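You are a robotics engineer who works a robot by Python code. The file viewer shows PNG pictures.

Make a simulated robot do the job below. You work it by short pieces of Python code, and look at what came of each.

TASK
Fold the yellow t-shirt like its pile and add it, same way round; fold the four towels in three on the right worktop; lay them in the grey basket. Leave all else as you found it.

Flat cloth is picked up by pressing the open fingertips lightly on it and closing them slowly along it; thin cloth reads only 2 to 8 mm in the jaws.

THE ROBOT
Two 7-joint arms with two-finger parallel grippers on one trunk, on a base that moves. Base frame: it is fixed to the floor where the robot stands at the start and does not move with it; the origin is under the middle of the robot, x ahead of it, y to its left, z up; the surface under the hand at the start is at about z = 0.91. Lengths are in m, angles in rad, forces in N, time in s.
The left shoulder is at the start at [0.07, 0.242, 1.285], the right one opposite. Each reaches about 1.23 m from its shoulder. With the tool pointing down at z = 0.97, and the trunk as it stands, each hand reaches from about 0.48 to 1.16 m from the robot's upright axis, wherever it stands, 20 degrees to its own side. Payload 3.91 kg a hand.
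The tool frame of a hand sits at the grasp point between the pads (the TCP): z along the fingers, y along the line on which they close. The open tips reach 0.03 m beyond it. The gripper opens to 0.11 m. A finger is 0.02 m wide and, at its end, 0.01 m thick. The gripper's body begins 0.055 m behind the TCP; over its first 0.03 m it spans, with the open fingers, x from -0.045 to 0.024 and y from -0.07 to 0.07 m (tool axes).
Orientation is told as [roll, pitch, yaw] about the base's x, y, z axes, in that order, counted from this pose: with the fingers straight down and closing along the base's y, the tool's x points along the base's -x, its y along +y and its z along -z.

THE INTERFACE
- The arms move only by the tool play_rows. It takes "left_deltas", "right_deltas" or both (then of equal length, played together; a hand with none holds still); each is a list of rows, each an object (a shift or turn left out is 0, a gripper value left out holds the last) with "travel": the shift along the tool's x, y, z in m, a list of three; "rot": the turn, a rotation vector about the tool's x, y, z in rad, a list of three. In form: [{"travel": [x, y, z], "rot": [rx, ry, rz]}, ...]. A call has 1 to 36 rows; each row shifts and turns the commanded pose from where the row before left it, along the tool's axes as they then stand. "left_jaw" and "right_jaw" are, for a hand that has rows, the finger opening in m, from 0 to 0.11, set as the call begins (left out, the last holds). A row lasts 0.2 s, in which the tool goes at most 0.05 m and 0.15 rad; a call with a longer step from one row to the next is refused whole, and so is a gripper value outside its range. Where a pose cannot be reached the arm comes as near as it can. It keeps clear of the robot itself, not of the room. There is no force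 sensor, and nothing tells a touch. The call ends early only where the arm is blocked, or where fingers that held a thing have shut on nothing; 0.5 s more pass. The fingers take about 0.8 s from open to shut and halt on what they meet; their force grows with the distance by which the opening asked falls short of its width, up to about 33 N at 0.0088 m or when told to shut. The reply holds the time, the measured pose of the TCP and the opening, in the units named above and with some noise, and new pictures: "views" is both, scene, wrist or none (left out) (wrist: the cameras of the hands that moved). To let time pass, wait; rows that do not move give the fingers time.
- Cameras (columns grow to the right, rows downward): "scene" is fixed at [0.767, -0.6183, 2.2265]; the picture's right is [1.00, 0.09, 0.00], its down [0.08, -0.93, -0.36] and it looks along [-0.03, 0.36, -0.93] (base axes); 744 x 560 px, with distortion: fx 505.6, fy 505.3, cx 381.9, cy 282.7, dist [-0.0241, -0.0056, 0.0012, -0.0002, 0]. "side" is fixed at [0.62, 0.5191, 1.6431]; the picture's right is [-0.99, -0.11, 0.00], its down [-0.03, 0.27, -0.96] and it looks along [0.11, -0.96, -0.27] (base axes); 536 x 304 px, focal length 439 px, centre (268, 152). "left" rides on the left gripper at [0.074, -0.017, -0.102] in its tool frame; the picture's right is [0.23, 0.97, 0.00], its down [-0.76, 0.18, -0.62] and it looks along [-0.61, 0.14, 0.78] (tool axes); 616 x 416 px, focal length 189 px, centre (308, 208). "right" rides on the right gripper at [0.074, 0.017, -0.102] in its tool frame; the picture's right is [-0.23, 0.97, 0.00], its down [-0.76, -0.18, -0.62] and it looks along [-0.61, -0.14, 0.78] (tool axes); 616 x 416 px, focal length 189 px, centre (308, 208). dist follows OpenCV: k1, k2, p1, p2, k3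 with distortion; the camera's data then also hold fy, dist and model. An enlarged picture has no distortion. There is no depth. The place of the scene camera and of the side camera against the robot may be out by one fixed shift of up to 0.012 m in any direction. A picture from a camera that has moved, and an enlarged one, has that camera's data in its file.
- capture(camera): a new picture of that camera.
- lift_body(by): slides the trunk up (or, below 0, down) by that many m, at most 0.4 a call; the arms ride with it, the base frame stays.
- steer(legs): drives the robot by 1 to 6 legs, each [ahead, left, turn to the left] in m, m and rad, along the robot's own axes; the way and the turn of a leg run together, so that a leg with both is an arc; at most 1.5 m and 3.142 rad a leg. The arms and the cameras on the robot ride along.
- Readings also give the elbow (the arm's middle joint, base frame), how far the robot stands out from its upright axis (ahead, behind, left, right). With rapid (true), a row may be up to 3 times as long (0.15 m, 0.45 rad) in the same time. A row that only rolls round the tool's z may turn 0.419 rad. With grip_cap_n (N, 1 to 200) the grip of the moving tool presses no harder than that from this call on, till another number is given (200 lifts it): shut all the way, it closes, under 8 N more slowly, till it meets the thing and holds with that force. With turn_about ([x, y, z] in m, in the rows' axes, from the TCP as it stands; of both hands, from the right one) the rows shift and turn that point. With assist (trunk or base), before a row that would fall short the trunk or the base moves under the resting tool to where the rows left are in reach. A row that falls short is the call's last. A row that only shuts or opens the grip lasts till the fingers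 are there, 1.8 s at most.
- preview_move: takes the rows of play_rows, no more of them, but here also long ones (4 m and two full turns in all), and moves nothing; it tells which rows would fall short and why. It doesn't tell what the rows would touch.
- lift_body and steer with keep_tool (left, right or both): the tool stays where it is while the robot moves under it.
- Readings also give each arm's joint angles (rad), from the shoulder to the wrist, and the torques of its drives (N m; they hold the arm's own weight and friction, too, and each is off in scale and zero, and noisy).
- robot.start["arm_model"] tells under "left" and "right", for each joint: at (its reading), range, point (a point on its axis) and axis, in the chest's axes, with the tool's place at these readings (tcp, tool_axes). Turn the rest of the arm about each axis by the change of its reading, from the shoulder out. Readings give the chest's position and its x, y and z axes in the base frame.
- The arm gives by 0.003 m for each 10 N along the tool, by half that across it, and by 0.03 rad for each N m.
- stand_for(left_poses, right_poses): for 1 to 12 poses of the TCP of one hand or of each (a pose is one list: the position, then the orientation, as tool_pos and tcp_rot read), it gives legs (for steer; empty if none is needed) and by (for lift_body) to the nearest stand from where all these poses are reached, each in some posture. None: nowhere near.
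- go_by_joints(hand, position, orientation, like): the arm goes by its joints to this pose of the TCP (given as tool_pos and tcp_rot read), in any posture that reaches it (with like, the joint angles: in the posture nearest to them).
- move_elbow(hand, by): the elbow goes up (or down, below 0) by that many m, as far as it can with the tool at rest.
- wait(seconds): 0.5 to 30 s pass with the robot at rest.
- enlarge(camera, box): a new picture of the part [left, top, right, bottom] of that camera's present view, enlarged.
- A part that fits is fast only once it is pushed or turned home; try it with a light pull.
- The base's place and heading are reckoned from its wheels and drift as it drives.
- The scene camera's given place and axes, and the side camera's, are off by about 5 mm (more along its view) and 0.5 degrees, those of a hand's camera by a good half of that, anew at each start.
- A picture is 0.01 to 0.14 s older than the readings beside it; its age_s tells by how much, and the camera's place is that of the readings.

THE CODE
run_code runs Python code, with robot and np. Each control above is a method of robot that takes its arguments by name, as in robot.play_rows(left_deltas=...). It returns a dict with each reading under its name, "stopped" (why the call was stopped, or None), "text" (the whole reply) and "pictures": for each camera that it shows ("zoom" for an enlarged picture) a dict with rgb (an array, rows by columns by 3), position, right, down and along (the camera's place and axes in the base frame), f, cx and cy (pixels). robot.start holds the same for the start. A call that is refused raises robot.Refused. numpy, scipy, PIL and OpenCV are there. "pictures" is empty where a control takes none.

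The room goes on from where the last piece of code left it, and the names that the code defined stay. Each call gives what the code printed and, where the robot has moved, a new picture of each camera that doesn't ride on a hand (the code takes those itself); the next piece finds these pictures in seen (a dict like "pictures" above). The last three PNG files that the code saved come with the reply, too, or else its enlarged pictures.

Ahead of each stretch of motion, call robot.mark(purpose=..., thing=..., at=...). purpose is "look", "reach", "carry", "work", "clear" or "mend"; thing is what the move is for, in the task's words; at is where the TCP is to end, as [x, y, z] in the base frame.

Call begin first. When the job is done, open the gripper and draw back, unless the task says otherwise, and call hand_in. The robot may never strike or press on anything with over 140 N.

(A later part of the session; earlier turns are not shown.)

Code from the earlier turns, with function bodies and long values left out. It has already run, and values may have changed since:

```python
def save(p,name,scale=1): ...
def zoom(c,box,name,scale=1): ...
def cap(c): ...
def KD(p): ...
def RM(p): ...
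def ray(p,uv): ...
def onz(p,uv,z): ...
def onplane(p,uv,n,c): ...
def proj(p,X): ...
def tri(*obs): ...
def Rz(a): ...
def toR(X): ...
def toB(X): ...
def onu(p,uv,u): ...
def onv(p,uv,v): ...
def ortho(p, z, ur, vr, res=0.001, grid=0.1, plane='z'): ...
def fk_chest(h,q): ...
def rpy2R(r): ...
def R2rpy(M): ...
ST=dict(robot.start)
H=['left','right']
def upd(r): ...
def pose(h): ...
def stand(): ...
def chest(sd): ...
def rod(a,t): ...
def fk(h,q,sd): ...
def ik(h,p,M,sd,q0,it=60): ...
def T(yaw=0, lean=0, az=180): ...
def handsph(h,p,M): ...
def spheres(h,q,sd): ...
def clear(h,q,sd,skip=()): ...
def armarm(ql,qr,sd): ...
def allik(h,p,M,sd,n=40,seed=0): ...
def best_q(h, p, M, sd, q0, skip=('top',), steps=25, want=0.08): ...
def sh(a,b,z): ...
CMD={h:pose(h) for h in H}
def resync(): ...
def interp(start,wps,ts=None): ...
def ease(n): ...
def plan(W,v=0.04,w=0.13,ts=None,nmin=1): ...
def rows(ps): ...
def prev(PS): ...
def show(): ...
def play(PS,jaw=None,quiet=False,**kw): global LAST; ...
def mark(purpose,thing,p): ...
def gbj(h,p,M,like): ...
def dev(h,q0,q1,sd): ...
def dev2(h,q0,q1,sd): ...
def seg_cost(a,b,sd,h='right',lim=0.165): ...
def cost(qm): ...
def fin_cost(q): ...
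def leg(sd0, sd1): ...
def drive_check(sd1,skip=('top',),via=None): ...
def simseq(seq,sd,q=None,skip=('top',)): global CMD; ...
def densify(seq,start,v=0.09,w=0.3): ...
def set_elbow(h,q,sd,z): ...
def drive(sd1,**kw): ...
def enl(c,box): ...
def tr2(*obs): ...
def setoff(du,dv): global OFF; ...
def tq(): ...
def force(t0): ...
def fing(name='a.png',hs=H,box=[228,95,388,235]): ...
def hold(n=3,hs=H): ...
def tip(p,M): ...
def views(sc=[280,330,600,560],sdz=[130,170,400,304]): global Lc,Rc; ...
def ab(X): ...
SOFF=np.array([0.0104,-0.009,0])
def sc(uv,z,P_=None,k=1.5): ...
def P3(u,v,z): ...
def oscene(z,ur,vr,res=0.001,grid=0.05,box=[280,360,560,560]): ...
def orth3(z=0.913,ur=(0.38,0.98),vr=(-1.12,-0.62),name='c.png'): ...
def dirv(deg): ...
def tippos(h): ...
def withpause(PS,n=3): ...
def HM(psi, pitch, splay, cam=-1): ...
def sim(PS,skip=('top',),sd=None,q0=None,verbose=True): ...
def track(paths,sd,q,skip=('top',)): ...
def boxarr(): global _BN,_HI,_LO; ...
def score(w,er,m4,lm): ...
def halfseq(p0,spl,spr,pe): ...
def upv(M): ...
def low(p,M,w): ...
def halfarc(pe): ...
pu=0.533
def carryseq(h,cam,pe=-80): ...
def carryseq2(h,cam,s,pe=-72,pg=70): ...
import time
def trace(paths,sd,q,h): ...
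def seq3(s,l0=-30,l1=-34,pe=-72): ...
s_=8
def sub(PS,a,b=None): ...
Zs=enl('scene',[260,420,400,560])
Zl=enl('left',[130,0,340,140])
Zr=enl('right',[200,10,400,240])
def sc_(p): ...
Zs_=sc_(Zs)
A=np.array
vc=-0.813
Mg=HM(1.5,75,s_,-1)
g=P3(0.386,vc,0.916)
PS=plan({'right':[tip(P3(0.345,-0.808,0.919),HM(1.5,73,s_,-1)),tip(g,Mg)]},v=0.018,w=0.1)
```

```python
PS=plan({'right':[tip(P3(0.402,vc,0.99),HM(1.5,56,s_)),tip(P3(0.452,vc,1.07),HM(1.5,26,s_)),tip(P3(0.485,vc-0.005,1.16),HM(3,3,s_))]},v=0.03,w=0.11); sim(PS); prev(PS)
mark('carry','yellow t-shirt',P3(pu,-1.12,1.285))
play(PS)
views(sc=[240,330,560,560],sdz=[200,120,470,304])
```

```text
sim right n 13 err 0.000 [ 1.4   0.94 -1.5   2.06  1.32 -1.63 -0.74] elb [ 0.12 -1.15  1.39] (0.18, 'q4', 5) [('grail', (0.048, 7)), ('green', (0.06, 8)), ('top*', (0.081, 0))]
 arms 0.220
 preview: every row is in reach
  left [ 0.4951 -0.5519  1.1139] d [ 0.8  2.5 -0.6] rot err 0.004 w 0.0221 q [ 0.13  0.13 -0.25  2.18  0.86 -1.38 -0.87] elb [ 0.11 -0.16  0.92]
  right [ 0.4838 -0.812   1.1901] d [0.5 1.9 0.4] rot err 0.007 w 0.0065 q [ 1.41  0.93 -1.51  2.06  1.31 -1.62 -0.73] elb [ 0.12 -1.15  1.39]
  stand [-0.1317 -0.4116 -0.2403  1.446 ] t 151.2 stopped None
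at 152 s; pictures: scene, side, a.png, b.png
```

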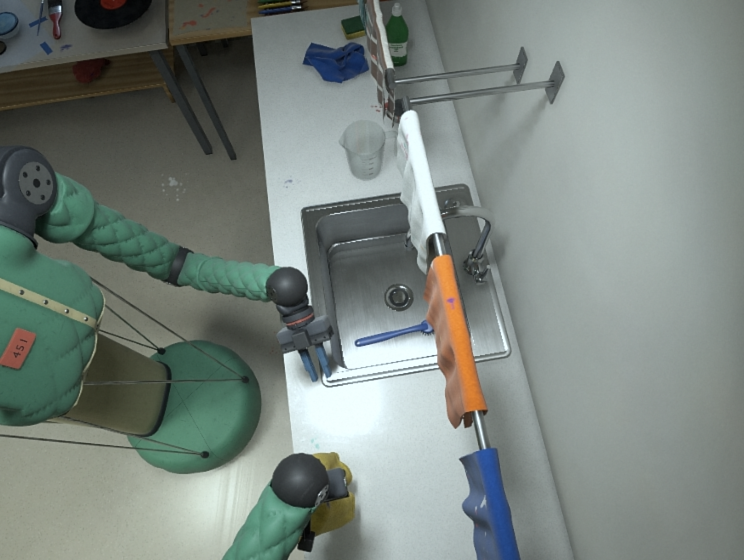

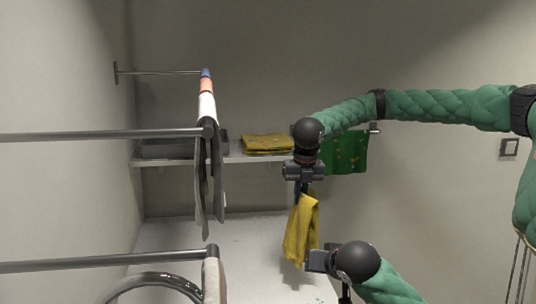

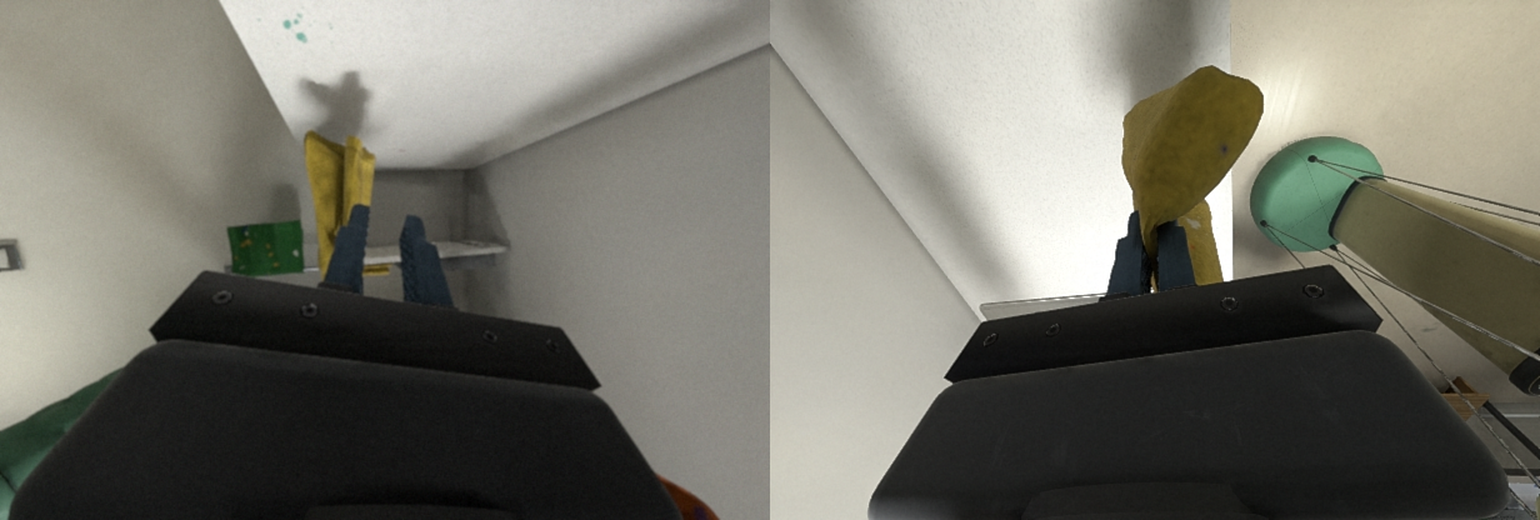

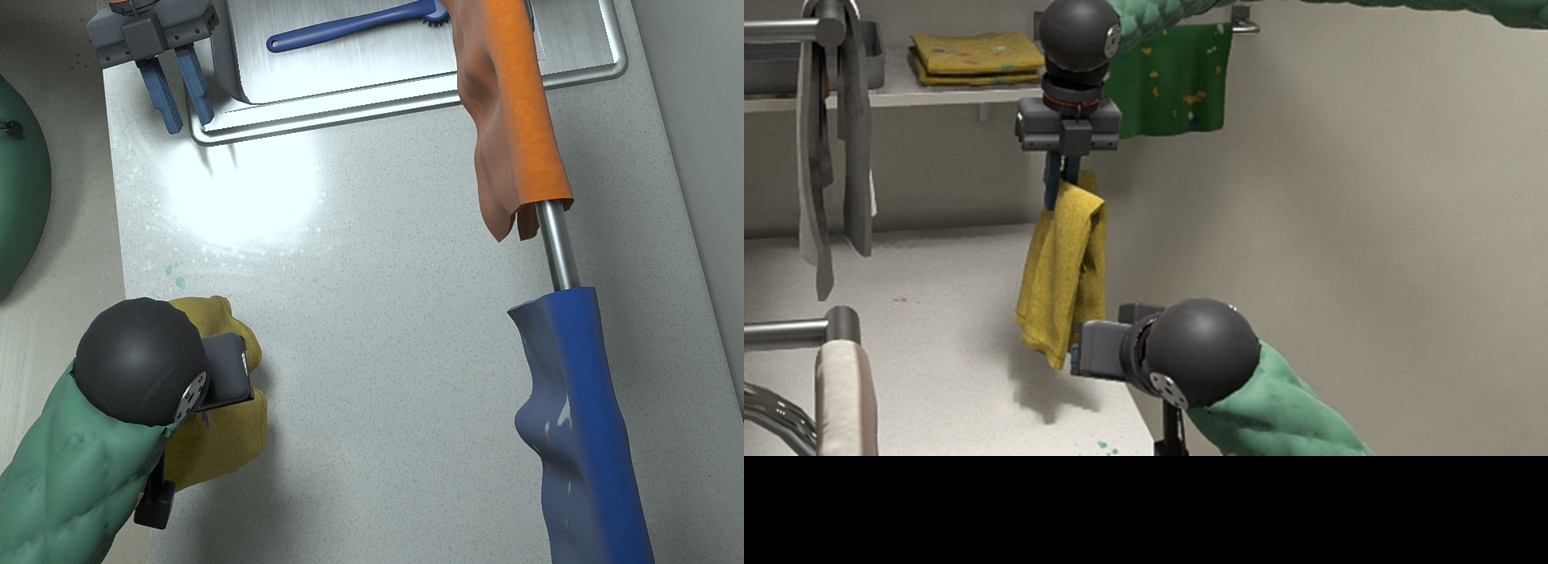

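```python
Zd=enl('side',[250,160,360,290]); save(Zd,'a.png',2); Zl=enl('left',[200,70,360,240]); save(Zl,'b.png',1.5)
qn={h:np.array(ST[h+'_joint angles']) for h in H}; sd0=stand()
for dz in [0.1,0.16,0.22]:
  for l0 in [-30,-38]:
    sd=sd0+np.array([0,0,0,dz]); st={h:(CMD[h][0]+P3(0,0,dz),CMD[h][1]) for h in H}; h='right'
    sq=[('carry',{h:[tip(P3(0.49,-0.90,1.43),HM(35,-4,s_)),tip(P3(0.515,-1.04,1.48),HM(72,l0*0.6,s_)),tip(P3(pu,-1.23,1.47),HM(93,l0,s_))]}),
    ('lay',{h:[tip(P3(pu,-1.25,1.41),HM(93,l0-6,s_)),tip(P3(pu,-1.19,1.355),HM(93,-55,s_)),tip(P3(pu,-1.148,1.275),HM(93,-72,s_))]}),('out',{h:[tip(P3(pu,-1.08,1.285),HM(93,-72,s_))]})]
    paths=densify(sq,st); w,er,m4,lm,q=track(paths,sd,qn); print(dz,l0,w,er,m4,lm,q['right'].round(2))
```

```text
0.1 -30 (0.039, 'r shelf 10') 0.0 1.62 (0.03, 'r q7 7') [ 1.95  0.77 -2.48  1.9   0.66 -1.75 -2.27]
0.1 -38 (0.039, 'r shelf 11') 0.0 1.68 (0.06, 'r q7 8') [ 1.88  0.83 -2.37  1.9   0.6  -1.8  -2.34]
0.16 -30 (0.039, 'r shelf 10') 0.0 1.64 (0.05, 'r q7 7') [ 1.79  0.8  -2.39  1.85  0.57 -1.77 -2.27]
0.16 -38 (0.039, 'r shelf 10') 0.0 1.69 (0.07, 'r q7 7') [ 1.64  0.88 -2.16  1.85  0.44 -1.85 -2.4 ]
0.22 -30 (0.039, 'r shelf 10') 0.0 1.65 (0.06, 'r q7 7') [ 1.56  0.85 -2.17  1.78  0.42 -1.81 -2.34]
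0.22 -38 (0.039, 'r shelf 10') 0.0 1.68 (0.07, 'r q7 7') [ 1.39  0.9  -1.93  1.78  0.29 -1.86 -2.47]
at 153 s; pictures: a.png, b.png
```

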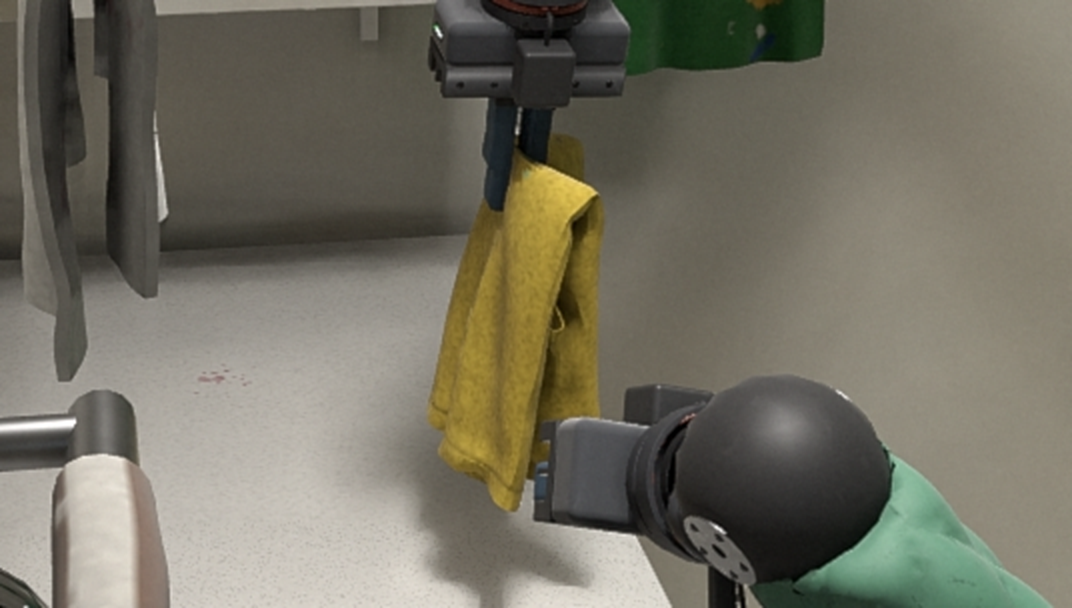

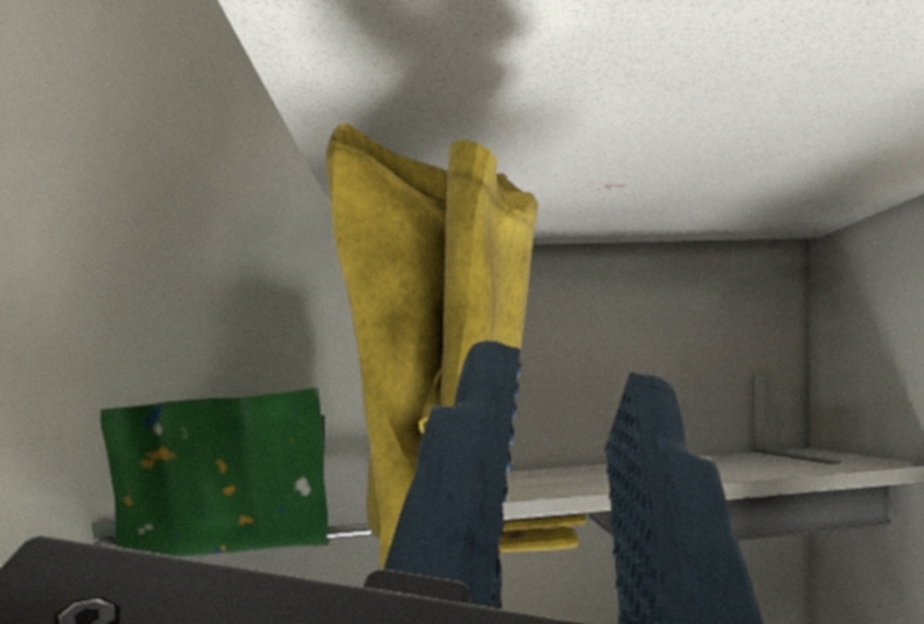

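```python
mark('carry','yellow t-shirt',P3(pu,-1.12,1.285))
z0=stand()[3]; r=upd(robot.lift_body(by=0.16)); dz=stand()[3]-z0; print(dz,r['stopped'])
resync(); show()
PS=plan({'right':[tip(P3(0.49,-0.90,1.43),HM(35,-4,s_)),tip(P3(0.515,-1.04,1.48),HM(72,-20,s_)),tip(P3(pu,-1.21,1.475),HM(92,-34,s_))]},v=0.035,w=0.12); sim(PS); prev(PS)
```

```text
0.047800000000000065 None
  left [ 0.4953 -0.553   1.1639] d [0. 0. 0.] rot err 0.000 w 0.0221 q [ 0.14  0.13 -0.25  2.18  0.85 -1.39 -0.86] elb [ 0.11 -0.16  0.97]
  right [ 0.4846 -0.813   1.2381] d [0. 0. 0.] rot err 0.000 w 0.0065 q [ 1.42  0.93 -1.51  2.06  1.31 -1.62 -0.73] elb [ 0.12 -1.15  1.44]
  stand [-0.1317 -0.4116 -0.2403  1.4938] t 153.8 stopped None
 sim right n 24 err 0.000 [ 2.21  1.1  -2.11  1.65  1.24 -1.55 -2.98] elb [ 0.   -1.17  1.64] (0.02, 'q7', 23) [('wallR', (0.092, 22)), ('blue', (0.129, 18)), ('rail', (0.136, 20))]
 arms 0.250
 preview: every row is in reach
at 154 s; pictures: scene, side
```

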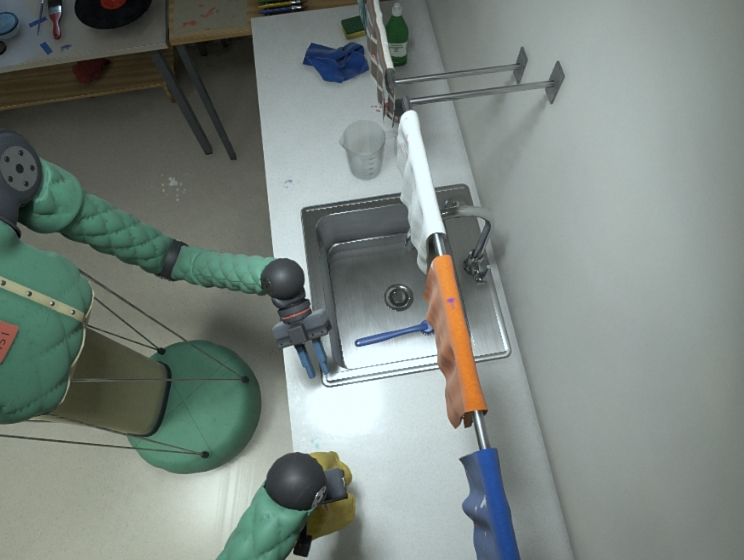

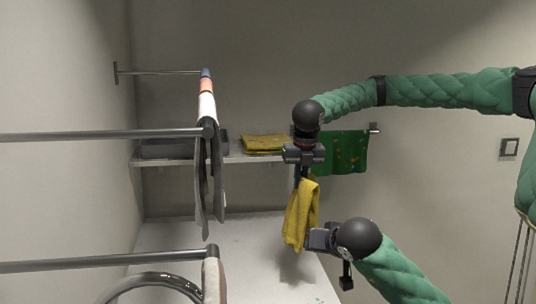

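```python
qn={h:np.array(ST[h+'_joint angles']) for h in H}; sd0=stand(); h='right'
for l0,ps_ in [(-34,88),(-40,88),(-40,92),(-45,92)]:
    sq=[('carry',{h:[tip(P3(0.49,-0.89,1.41),HM(32,-6,s_)),tip(P3(0.515,-1.04,1.465),HM(68,l0*0.7,s_)),tip(P3(pu,-1.21,1.465),HM(ps_,l0,s_))]}),
    ('lay',{h:[tip(P3(pu,-1.24,1.41),HM(92,l0-6,s_)),tip(P3(pu,-1.19,1.355),HM(93,-58,s_)),tip(P3(pu,-1.148,1.275),HM(93,-72,s_))]}),('out',{h:[tip(P3(pu,-1.08,1.285),HM(93,-72,s_))]})]
    paths=densify(sq,dict(CMD)); w,er,m4,lm,q=track(paths,sd0,qn); print(l0,ps_,w,er,m4,lm,q['right'].round(2))
PS=plan({h:[tip(P3(0.49,-0.89,1.41),HM(32,-6,s_)),tip(P3(0.515,-1.04,1.465),HM(68,-27,s_)),tip(P3(pu,-1.21,1.465),HM(89,-39,s_))]},v=0.035,w=0.12); sim(PS); prev(PS)
```

```text
-34 88 (0.039, 'r shelf 11') 0.0 1.64 (0.03, 'r q7 8') [ 1.73  0.96 -2.04  1.93  0.46 -1.91 -2.57]
-40 88 (0.039, 'r shelf 11') 0.0 1.68 (0.04, 'r q6 3') [ 1.75  0.95 -2.07  1.93  0.47 -1.91 -2.55]
-40 92 (0.039, 'r shelf 11') 0.0 1.69 (0.04, 'r q6 3') [ 1.93  0.87 -2.33  1.93  0.61 -1.83 -2.42]
-45 92 (0.039, 'r shelf 11') 0.0 1.72 (0.03, 'r q6 3') [ 1.79  0.94 -2.13  1.93  0.5  -1.89 -2.52]
 sim right n 23 err 0.000 [ 1.91  1.13 -1.74  1.67  1.02 -1.72 -2.97] elb [ 0.02 -1.18  1.57] (0.02, 'q6', 11) [('wallR', (0.093, 23)), ('blue', (0.109, 17)), ('rail', (0.119, 19))]
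 arms 0.250
 preview: every row is in reach
at 156 s; pictures: scene, side
```

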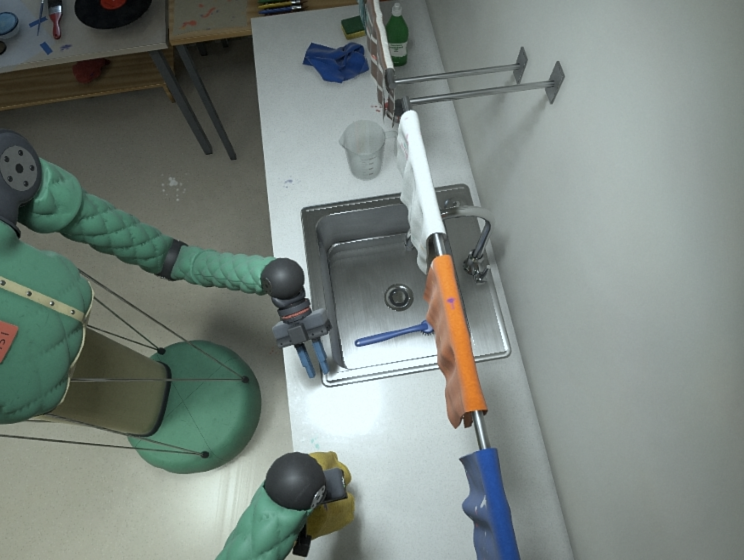

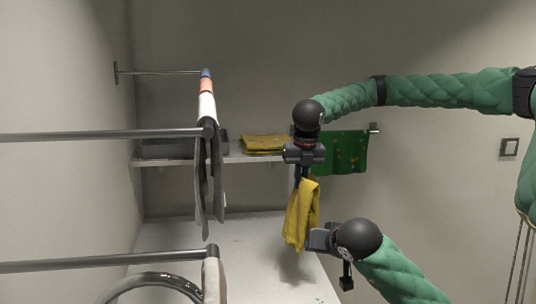

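```python
PS=plan({h:[tip(P3(0.49,-0.89,1.41),HM(35,0,s_)),tip(P3(0.515,-1.04,1.468),HM(71,-19,s_)),tip(P3(pu,-1.19,1.468),HM(88,-37,s_))]},v=0.035,w=0.12); sim(PS)
mark('carry','yellow t-shirt',P3(pu,-1.12,1.285))
play(PS)
views(sc=[240,330,560,560],sdz=[180,50,380,180])
```

```text
sim right n 22 err 0.000 [ 1.79  1.12 -1.57  1.69  1.01 -1.79 -2.96] elb [ 0.03 -1.18  1.55] (0.04, 'q7', 22) [('wallR', (0.093, 22)), ('blue', (0.122, 17)), ('rail', (0.126, 19))]
 arms 0.250
  left [ 0.4953 -0.5523  1.1639] d [-0.   0.6  0. ] rot err 0.001 w 0.0221 q [ 0.14  0.13 -0.24  2.18  0.86 -1.39 -0.87] elb [ 0.11 -0.16  0.97]
  right [ 0.5295 -1.1709  1.4921] d [0.  1.1 0.4] rot err 0.007 w 0.0061 q [ 1.9   1.11 -1.71  1.69  1.07 -1.77 -2.92] elb [ 0.02 -1.18  1.58]
  stand [-0.1316 -0.4116 -0.2403  1.4937] t 161.0 stopped None
at 162 s; pictures: scene, side, a.png, b.png
```

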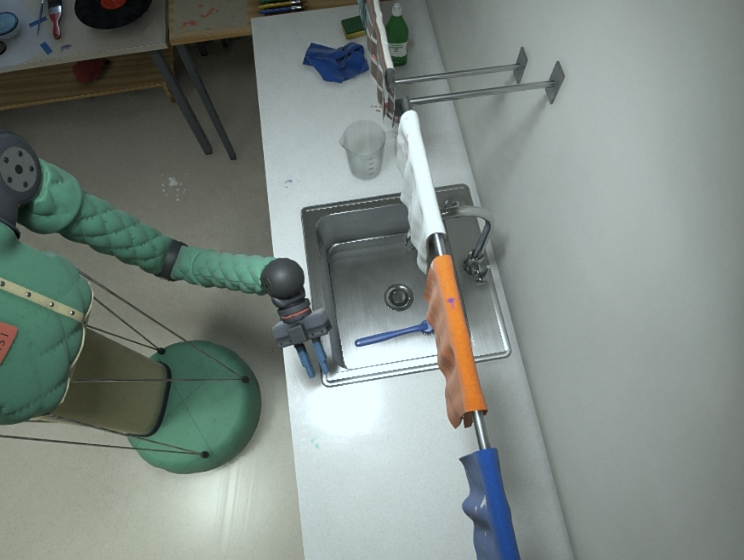

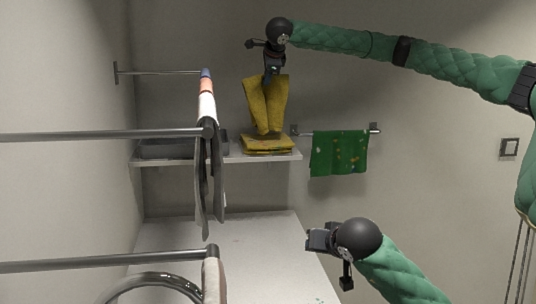

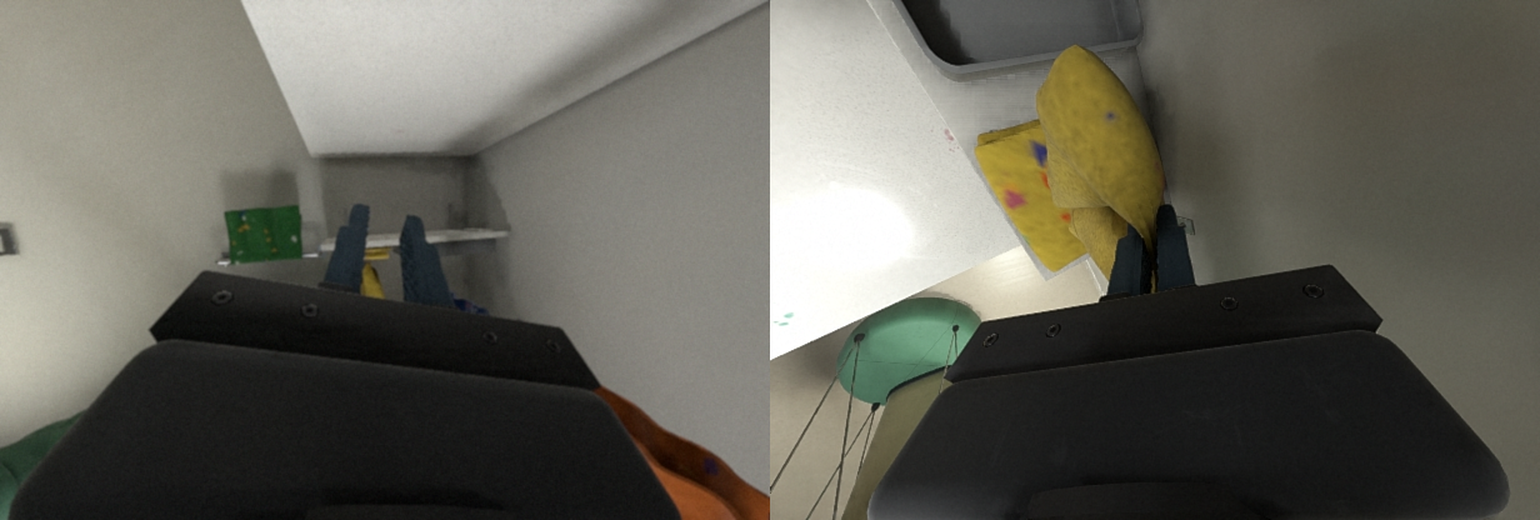

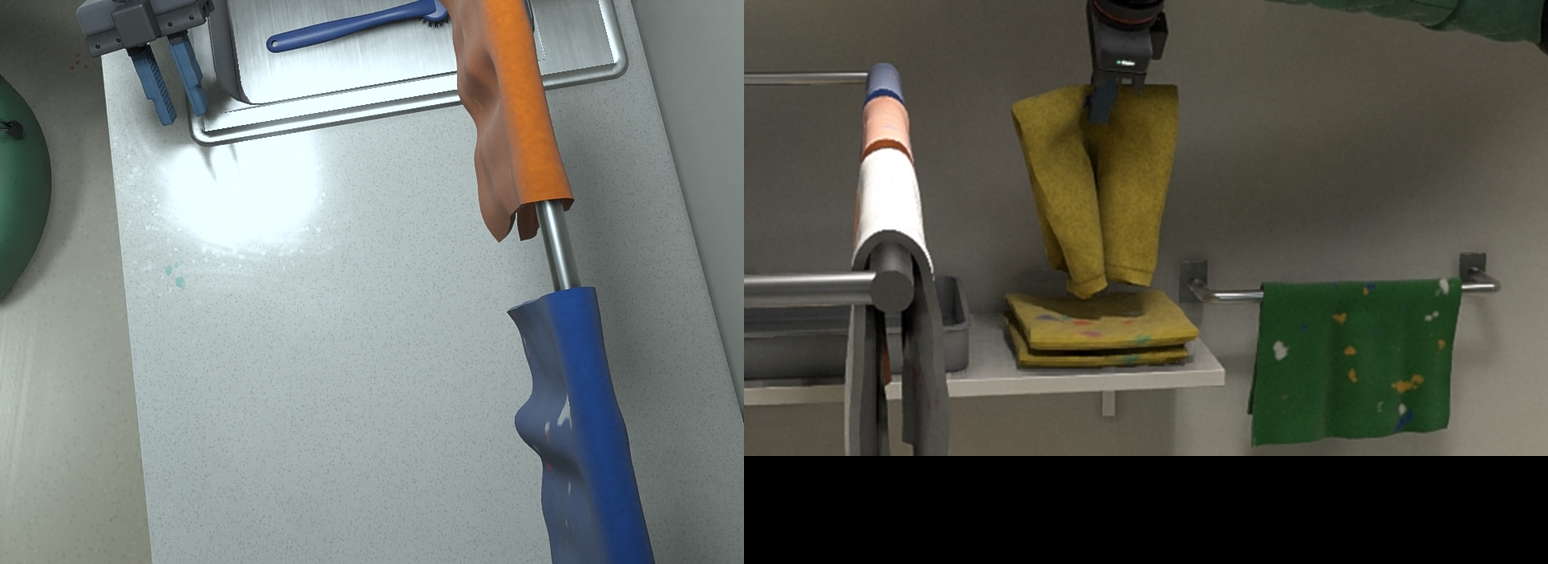

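```python
Zd=enl('side',[220,60,320,160]); save(Zd,'a.png',2); Zr=enl('right',[140,0,360,230]); save(Zr,'b.png',1.8); Zl=enl('left',[270,180,340,245]); save(Zl,'c.png',1.2)
```

```text
at 163 s; pictures: a.png, b.png, c.png
```

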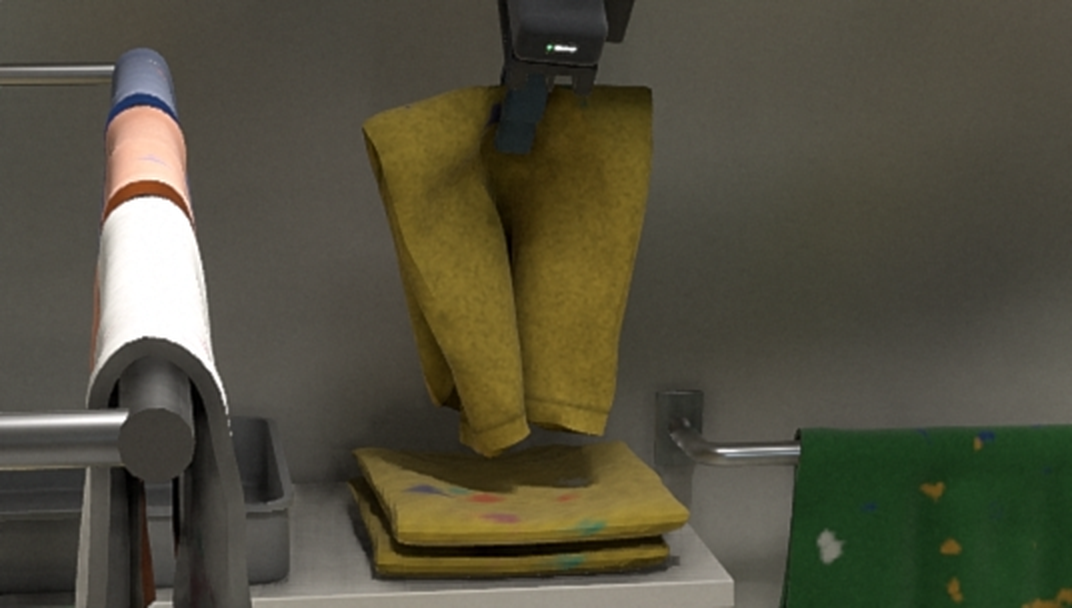

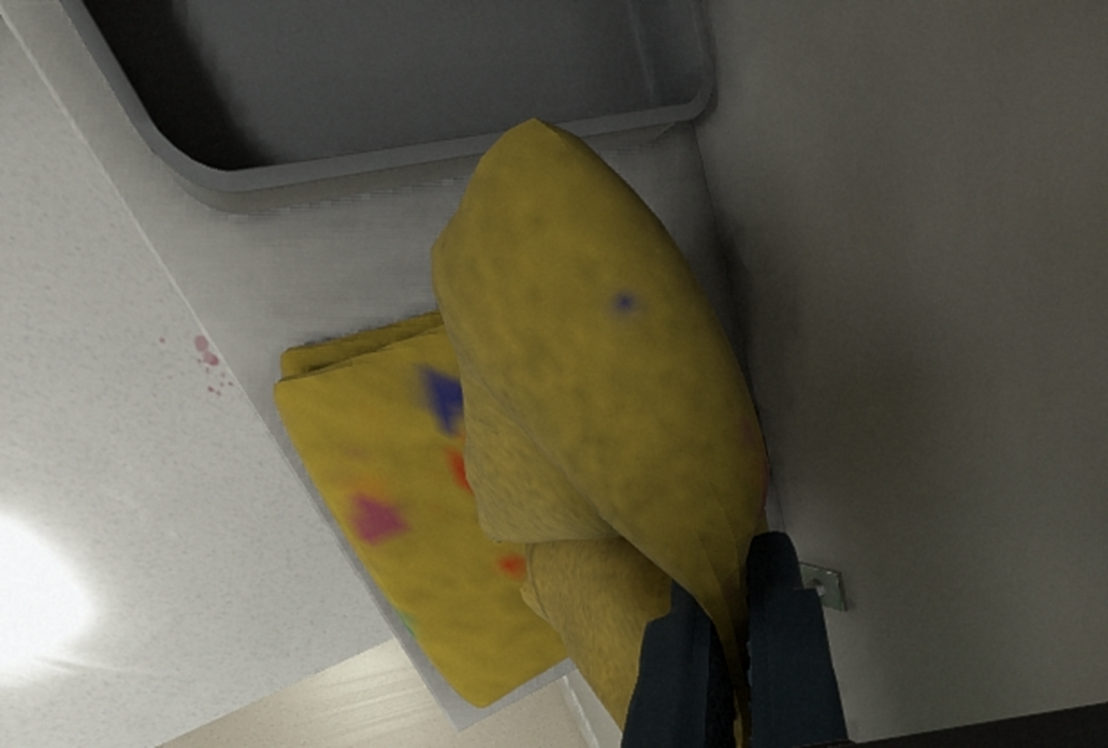

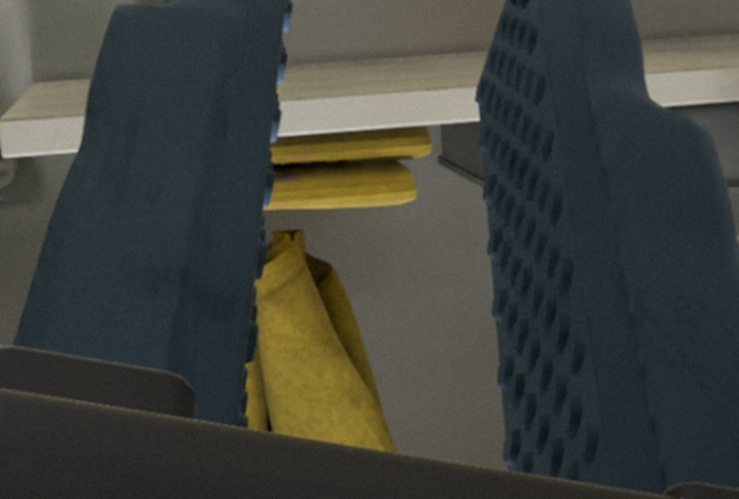

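```python
def two(v,z,pit,sl,sr,half=0.0675,uc=0.533):
    return {'left':tip(P3(uc+half,v,z),HM(-87,pit,sl,1)),'right':tip(P3(uc-half,v,z),HM(-87,pit,sr,-1))}
def mk(lst): return {h:[d[h] for d in lst] for h in H}
def m2seq(sl,sr):
    return [('in',mk([two(-1.108,1.268,76,sl,sr)])),('lift',mk([two(-1.14,1.35,58,sl,sr),two(-1.22,1.45,34,sl,sr)])),('lay',mk([two(-1.24,1.41,40,sl,sr),two(-1.19,1.355,55,sl,sr),two(-1.148,1.275,74,sl,sr)])),('out',mk([two(-1.08,1.285,74,sl,sr)]))]
def blend(h,q,sdA,pA,sdB,pB,n=10):
    # tool and stand move together from A to B
    f=interp(pA,[pB])
    for s in np.linspace(0,1,n+1)[1:]: q,e=ik(h,*f(s),sdA+(sdB-sdA)*s,q,12)
    return q,e
qn={h:np.array(ST[h+'_joint angles']) for h in H}; sd0=stand()
# right arm after the lay and the half roll
qr=qn['right']
for p,M in [tip(P3(pu,-1.19,1.355),HM(93,-58,s_)),tip(P3(pu,-1.11,1.275),HM(93,-72,s_)),tip(P3(pu,-1.04,1.285),HM(93,-72,s_))]: qr,e=ik('right',p,M,sd0,qr)
qr=qr.copy(); qr[6]+=np.pi; pr=fk('right',qr,sd0)[:2]; print(qr.round(2))
res=[]; t0=time.time()
for sl,sr in [(-15,-25)]:
  st=two(-1.045,1.275,76,sl,sr); paths=densify(m2seq(sl,sr),st)
  for su in [-0.13,-0.03,0.07]:
    for sv in [-0.41,-0.3,-0.52]:
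      for hd in [-35,-48,-60,-72]:
        sd=np.array([su,sv,np.radians(hd),sd0[3]])
        q={'left':blend('left',qn['left'],sd0,CMD['left'],sd,st['left'])[0],'right':blend('right',qr,sd0,pr,sd,st['right'])[0]}
        w,er,m4,lm,q2=track(paths,sd,q); res.append((score(w,er,m4,lm),su,sv,hd,sl,sr,w,er,m4,lm))
res.sort(key=lambda x:-x[0])
for r in res[:14]: print(r)
print(time.time()-t0)
```

```text
[ 1.88  0.84 -2.25  1.96  0.61 -1.91  0.74]
(0.059, -0.13, -0.41, -48, -15, -25, (0.029, 'r shelf 6'), 0.0, 1.13, (0.31, 'l q2 3'))
(0.059, -0.13, -0.41, -60, -15, -25, (0.029, 'r shelf 6'), 0.0, 1.33, (0.31, 'r q2 7'))
(0.059, -0.13, -0.3, -60, -15, -25, (0.029, 'r shelf 6'), 0.0, 0.94, (0.35, 'r q3 6'))
(0.059, -0.13, -0.52, -48, -15, -25, (0.029, 'r shelf 6'), 0.0, 1.47, (0.27, 'l q6 3'))
(0.059, -0.13, -0.52, -60, -15, -25, (0.029, 'r shelf 6'), 0.0, 1.58, (0.21, 'l q6 3'))
(0.059, -0.03, -0.41, -48, -15, -25, (0.029, 'r shelf 6'), 0.0, 1.29, (0.24, 'l q2 3'))
(0.059, -0.03, -0.41, -60, -15, -25, (0.029, 'r shelf 6'), 0.0, 1.47, (0.21, 'l q6 3'))
(0.059, -0.03, -0.3, -60, -15, -25, (0.029, 'r shelf 6'), 0.0, 1.11, (0.32, 'r q3 6'))
(0.059, -0.03, -0.3, -72, -15, -25, (0.029, 'r shelf 6'), 0.0, 1.19, (0.27, 'r q2 7'))
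(0.059, 0.07, -0.3, -60, -15, -25, (0.029, 'r shelf 6'), 0.0, 1.23, (0.24, 'l q2 3'))
(0.057, 0.07, -0.3, -72, -15, -25, (0.029, 'r shelf 6'), 0.0, 1.41, (0.19, 'l q6 3'))
(0.052, -0.03, -0.41, -72, -15, -25, (0.029, 'r shelf 6'), 0.0, 1.46, (0.15, 'l q6 3'))
(0.049, 0.07, -0.41, -48, -15, -25, (0.029, 'r shelf 6'), 0.0, 1.41, (0.13, 'l q2 3'))
(0.047, -0.13, -0.3, -48, -15, -25, (0.029, 'r shelf 6'), 0.0, 0.61, (0.12, 'l q2 3'))
2.487379789352417
at 163 s; pictures: none, as the robot has not moved
```

```python
print('pile +u corner',tr2((Zr,A([277,385])/1.8),(Zd,A([397,537])/2)))
print('pile -u corner',tr2((Zr,A([484,706])/1.8),(Zd,A([688,518])/2)))
print('pink',tr2((Zr,A([378,518])/1.8),(Zd,A([500,518])/2)))
print('red',tr2((Zr,A([513,565])/1.8),(Zd,A([567,497])/2)))
print('shelf corner',tr2((Zr,A([462,730])/1.8),(Zd,A([732,580])/2)))
for uv in [(277,385),(484,706),(283,352),(440,315)]: print(uv,toR(onz(Zr,A(uv)/1.8,1.25)).round(3),toR(onz(Zr,A(uv)/1.8,1.23)).round(3))
for uv in [(5,20),(200,330),(462,730),(693,125),(715,250)]: print('shelf',uv,toR(onz(Zr,A(uv)/1.8,1.22)).round(3))
for uv in [(60,0),(150,150),(225,190),(500,148),(700,115),(712,60)]: print('basket rim',uv,toR(onz(Zr,A(uv)/1.8,1.28)).round(3))
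print('lobe+u',tr2((Zr,A([485,535])/1.8),(Zd,A([520,440])/2)),'lobe-u',tr2((Zr,A([524,598])/1.8),(Zd,A([600,432])/2)))
print('corner +u',tr2((Zr,A([535,120])/1.8),(Zd,A([364,124])/2)))
for uv in [(490,455),(604,435),(432,400),(652,90)]: print(uv,onv(Zd,A(uv)/2,-1.2).round(3))
```

```text
pile +u corner (array([ 0.6042, -1.124 ,  1.2455]), [0.0041, 0.0041])
pile -u corner (array([ 0.4322, -1.1309,  1.2472]), [0.0036, 0.0036])
pink (array([ 0.5434, -1.132 ,  1.2518]), [0.004, 0.004])
red (array([ 0.4975, -1.1788,  1.2504]), [0.0046, 0.0046])
shelf corner (array([ 0.4092, -1.1139,  1.2132]), [0.0039, 0.0039])
(277, 385) [ 0.608 -1.124  1.25 ] [ 0.609 -1.125  1.23 ]
(484, 706) [ 0.437 -1.131  1.25 ] [ 0.428 -1.132  1.23 ]
(283, 352) [ 0.618 -1.133  1.25 ] [ 0.62  -1.133  1.23 ]
(440, 315) [ 0.617 -1.198  1.25 ] [ 0.619 -1.203  1.23 ]
shelf (5, 20) [ 0.731 -1.11   1.22 ]
shelf (200, 330) [ 0.635 -1.11   1.22 ]
shelf (462, 730) [ 0.417 -1.114  1.22 ]
shelf (693, 125) [ 0.674 -1.376  1.22 ]
shelf (715, 250) [ 0.617 -1.371  1.22 ]
basket rim (60, 0) [ 0.712 -1.127  1.28 ]
basket rim (150, 150) [ 0.677 -1.128  1.28 ]
basket rim (225, 190) [ 0.664 -1.142  1.28 ]
basket rim (500, 148) [ 0.664 -1.241  1.28 ]
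basket rim (700, 115) [ 0.664 -1.34   1.28 ]
basket rim (712, 60) [ 0.682 -1.353  1.28 ]
lobe+u (array([ 0.5263, -1.1668,  1.2895]), [0.0034, 0.0034]) lobe-u (array([ 0.485 , -1.1697,  1.2899]), [0.0105, 0.0105])
corner +u (array([ 0.6157, -1.1715,  1.4766]), [0.0044, 0.0044])
(490, 455) [ 0.537 -1.2    1.274]
(604, 435) [ 0.467 -1.2    1.284]
(432, 400) [ 0.571 -1.2    1.308]
(652, 90) [ 0.441 -1.2    1.489]
at 163 s; pictures: none, as the robot has not moved
```

```python
pu=0.527
for l0,vv in [(-46,-1.29),(-52,-1.29),(-58,-1.29)]:
    PS=plan({'right':[tip(P3(pu+0.003,-1.25,1.466),HM(89,(l0-37)/2-2,s_)),tip(P3(pu+0.004,vv,1.445),HM(90,l0,s_)),tip(P3(pu+0.003,vv+0.02,1.40),HM(91,l0-3,s_)),tip(P3(pu,-1.205,1.345),HM(92,-64,s_)),tip(P3(pu-0.002,-1.125,1.275),HM(92,-78,s_))]},v=0.025,w=0.1); sim(PS); prev(PS)
```

```text
sim right n 18 err 0.000 [ 1.94  0.88 -2.41  1.89  0.51 -1.83 -2.41] elb [ 0.13 -1.14  1.6 ] (0.03, 'q7', 5) [('pile', (0.045, 14)), ('shelf', (0.049, 16)), ('wallR', (0.064, 5))]
 arms 0.345
 preview: every row is in reach
 sim right n 18 err 0.000 [ 1.84  0.94 -2.27  1.89  0.44 -1.87 -2.49] elb [ 0.12 -1.15  1.56] (0.02, 'q7', 2) [('pile', (0.045, 14)), ('shelf', (0.049, 16)), ('wallR', (0.074, 5))]
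 arms 0.345
 preview: every row is in reach
 sim right n 19 err 0.000 [ 1.78  0.96 -2.18  1.89  0.39 -1.89 -2.54] elb [ 0.11 -1.16  1.54] (0.03, 'q7', 5) [('pile', (0.045, 15)), ('shelf', (0.049, 17)), ('wallR', (0.083, 6))]
 arms 0.345
 preview: every row is in reach
at 163 s; pictures: scene, side
```

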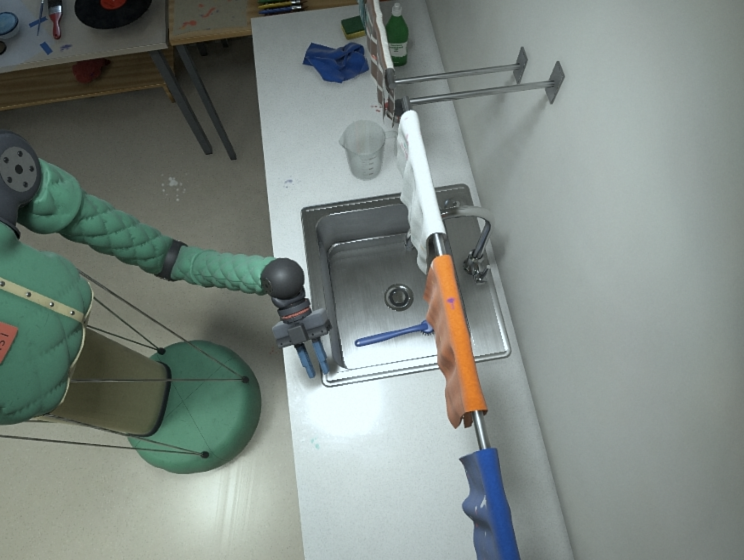

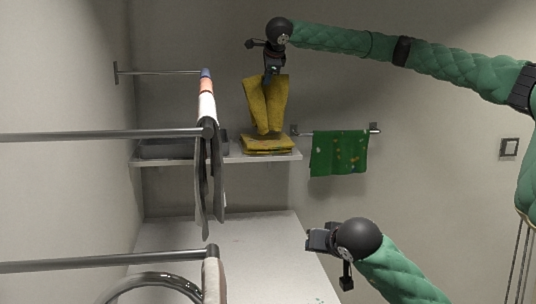

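```python
PS=plan({'right':[tip(P3(pu+0.003,-1.25,1.466),HM(89,-46,s_)),tip(P3(pu+0.005,-1.293,1.448),HM(90,-52,s_)),tip(P3(pu+0.005,-1.285,1.425),HM(91,-54,s_))]},v=0.022,w=0.1); sim(PS)
mark('carry','yellow t-shirt',P3(pu,-1.10,1.285))
play(PS)
Zd=enl('side',[220,70,320,170]); save(Zd,'a.png',2); Zr=enl('right',[140,0,420,230]); save(Zr,'b.png',1.8)
```

```text
sim right n 9 err 0.000 [ 2.08  1.13 -2.12  1.66  0.82 -1.53 -2.93] elb [ 0.01 -1.18  1.6 ] (0.02, 'q7', 6) [('wallR', (0.071, 7)), ('rail', (0.131, 0)), ('blue', (0.14, 0))]
 arms 0.345
  left [ 0.4952 -0.5523  1.1638] d [-0.1  0.7 -0.1] rot err 0.000 w 0.0221 q [ 0.13  0.13 -0.24  2.18  0.86 -1.39 -0.87] elb [ 0.11 -0.16  0.97]
  right [ 0.5268 -1.2602  1.4425] d [-0.6  0.8  0. ] rot err 0.005 w 0.006 q [ 1.97  1.15 -1.97  1.67  0.78 -1.59 -2.97] elb [-0.01 -1.19  1.58]
  stand [-0.1317 -0.4116 -0.2403  1.4945] t 165.3 stopped None
at 166 s; pictures: scene, side, a.png, b.png
```

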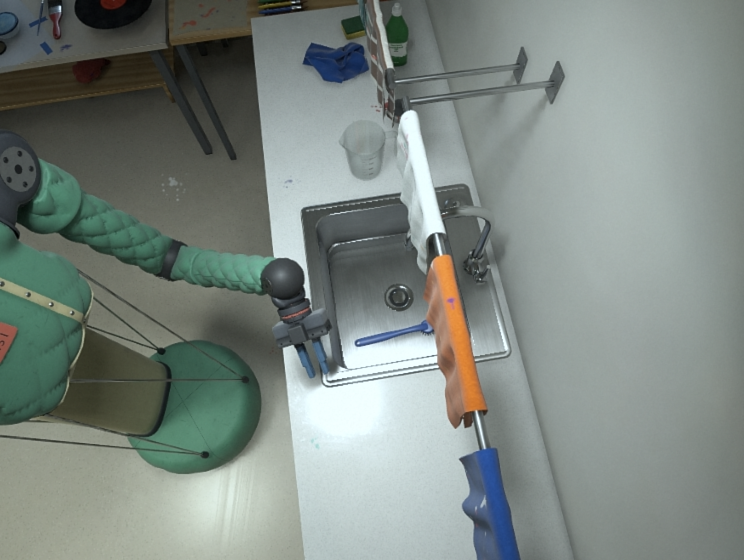

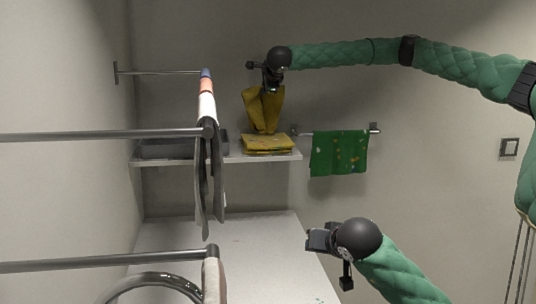

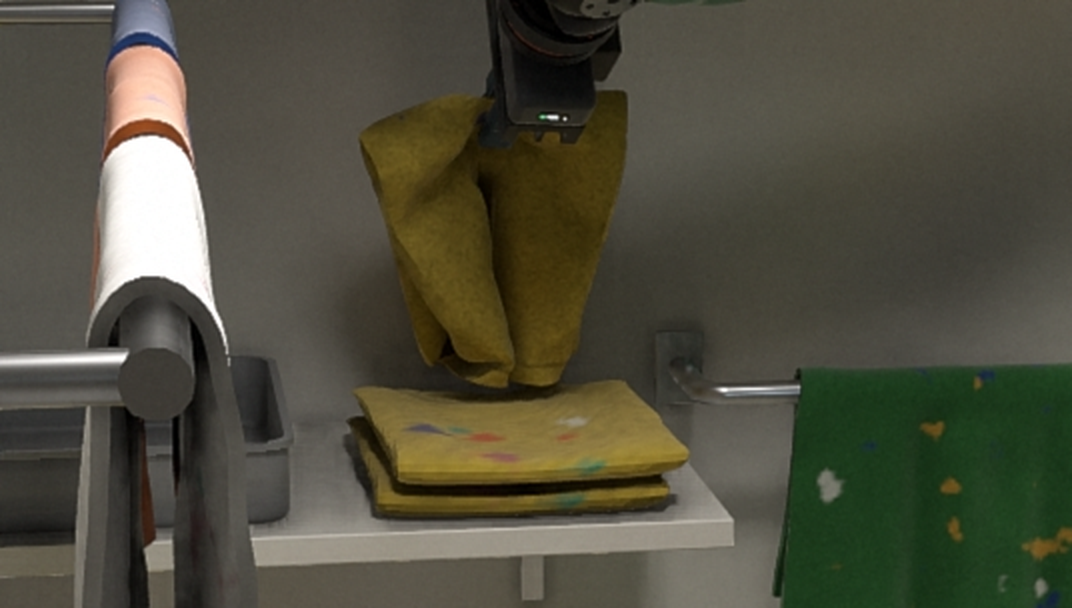

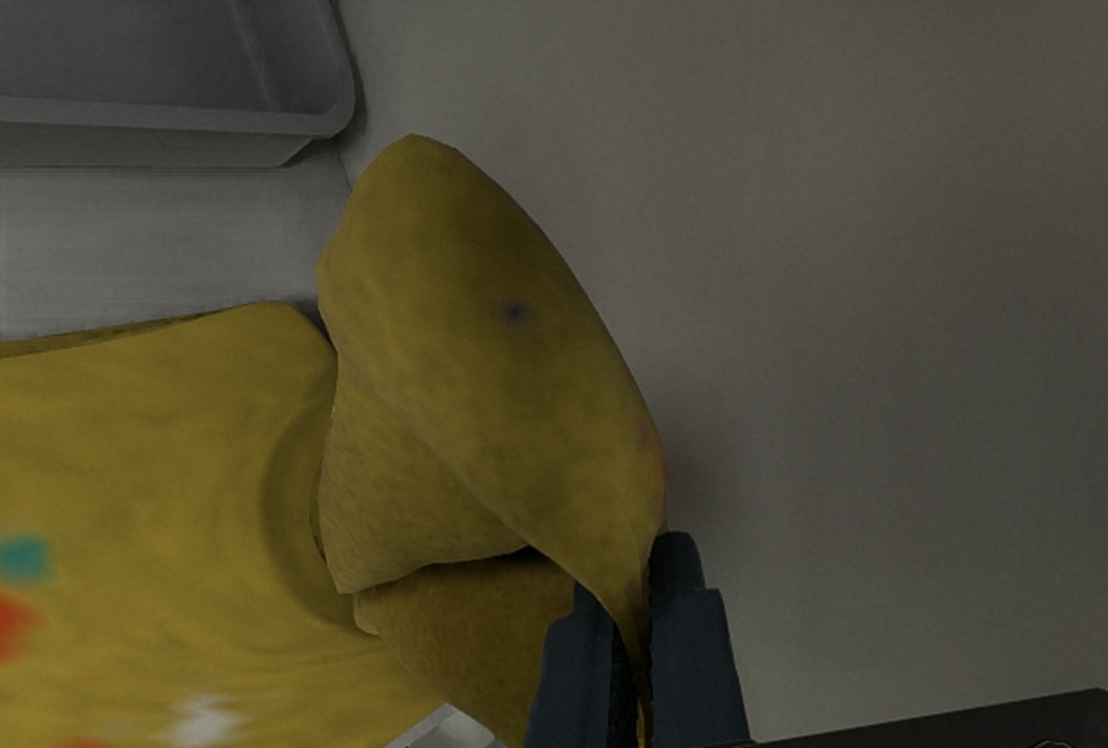

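```python
PS=plan({'right':[tip(P3(pu+0.004,-1.262,1.411),HM(91,-55,s_)),tip(P3(pu+0.002,-1.21,1.388),HM(92,-60,s_)),tip(P3(pu-0.001,-1.157,1.336),HM(92,-70,s_)),tip(P3(pu-0.003,-1.126,1.28),HM(92,-80,s_))]},v=0.022,w=0.1); sim(PS)
mark('carry','yellow t-shirt',PS['right'][-1][0])
play(PS)
Zd=enl('side',[220,95,320,175]); save(Zd,'a.png',2); Zr=enl('right',[180,20,460,250]); save(Zr,'b.png',1.8)
```

```text
sim right n 13 err 0.000 [ 1.76  0.97 -2.17  1.89  0.35 -1.91 -2.56] elb [ 0.11 -1.16  1.54] (0.03, 'q7', 0) [('shelf', (0.05, 13)), ('pile', (0.064, 10)), ('wallR', (0.081, 0))]
 arms 0.345
  left [ 0.4954 -0.5523  1.1638] d [ 0.1  0.7 -0.1] rot err 0.000 w 0.0221 q [ 0.13  0.13 -0.24  2.18  0.86 -1.39 -0.87] elb [ 0.11 -0.16  0.97]
  right [ 0.518 -1.095  1.286] d [-0.9  1.9  0.8] rot err 0.005 w 0.006 q [ 1.77  0.96 -2.17  1.9   0.36 -1.93 -2.56] elb [ 0.1  -1.16  1.54]
  stand [-0.1317 -0.4116 -0.2403  1.4944] t 168.6 stopped None
at 169 s; pictures: scene, side, a.png, b.png
```

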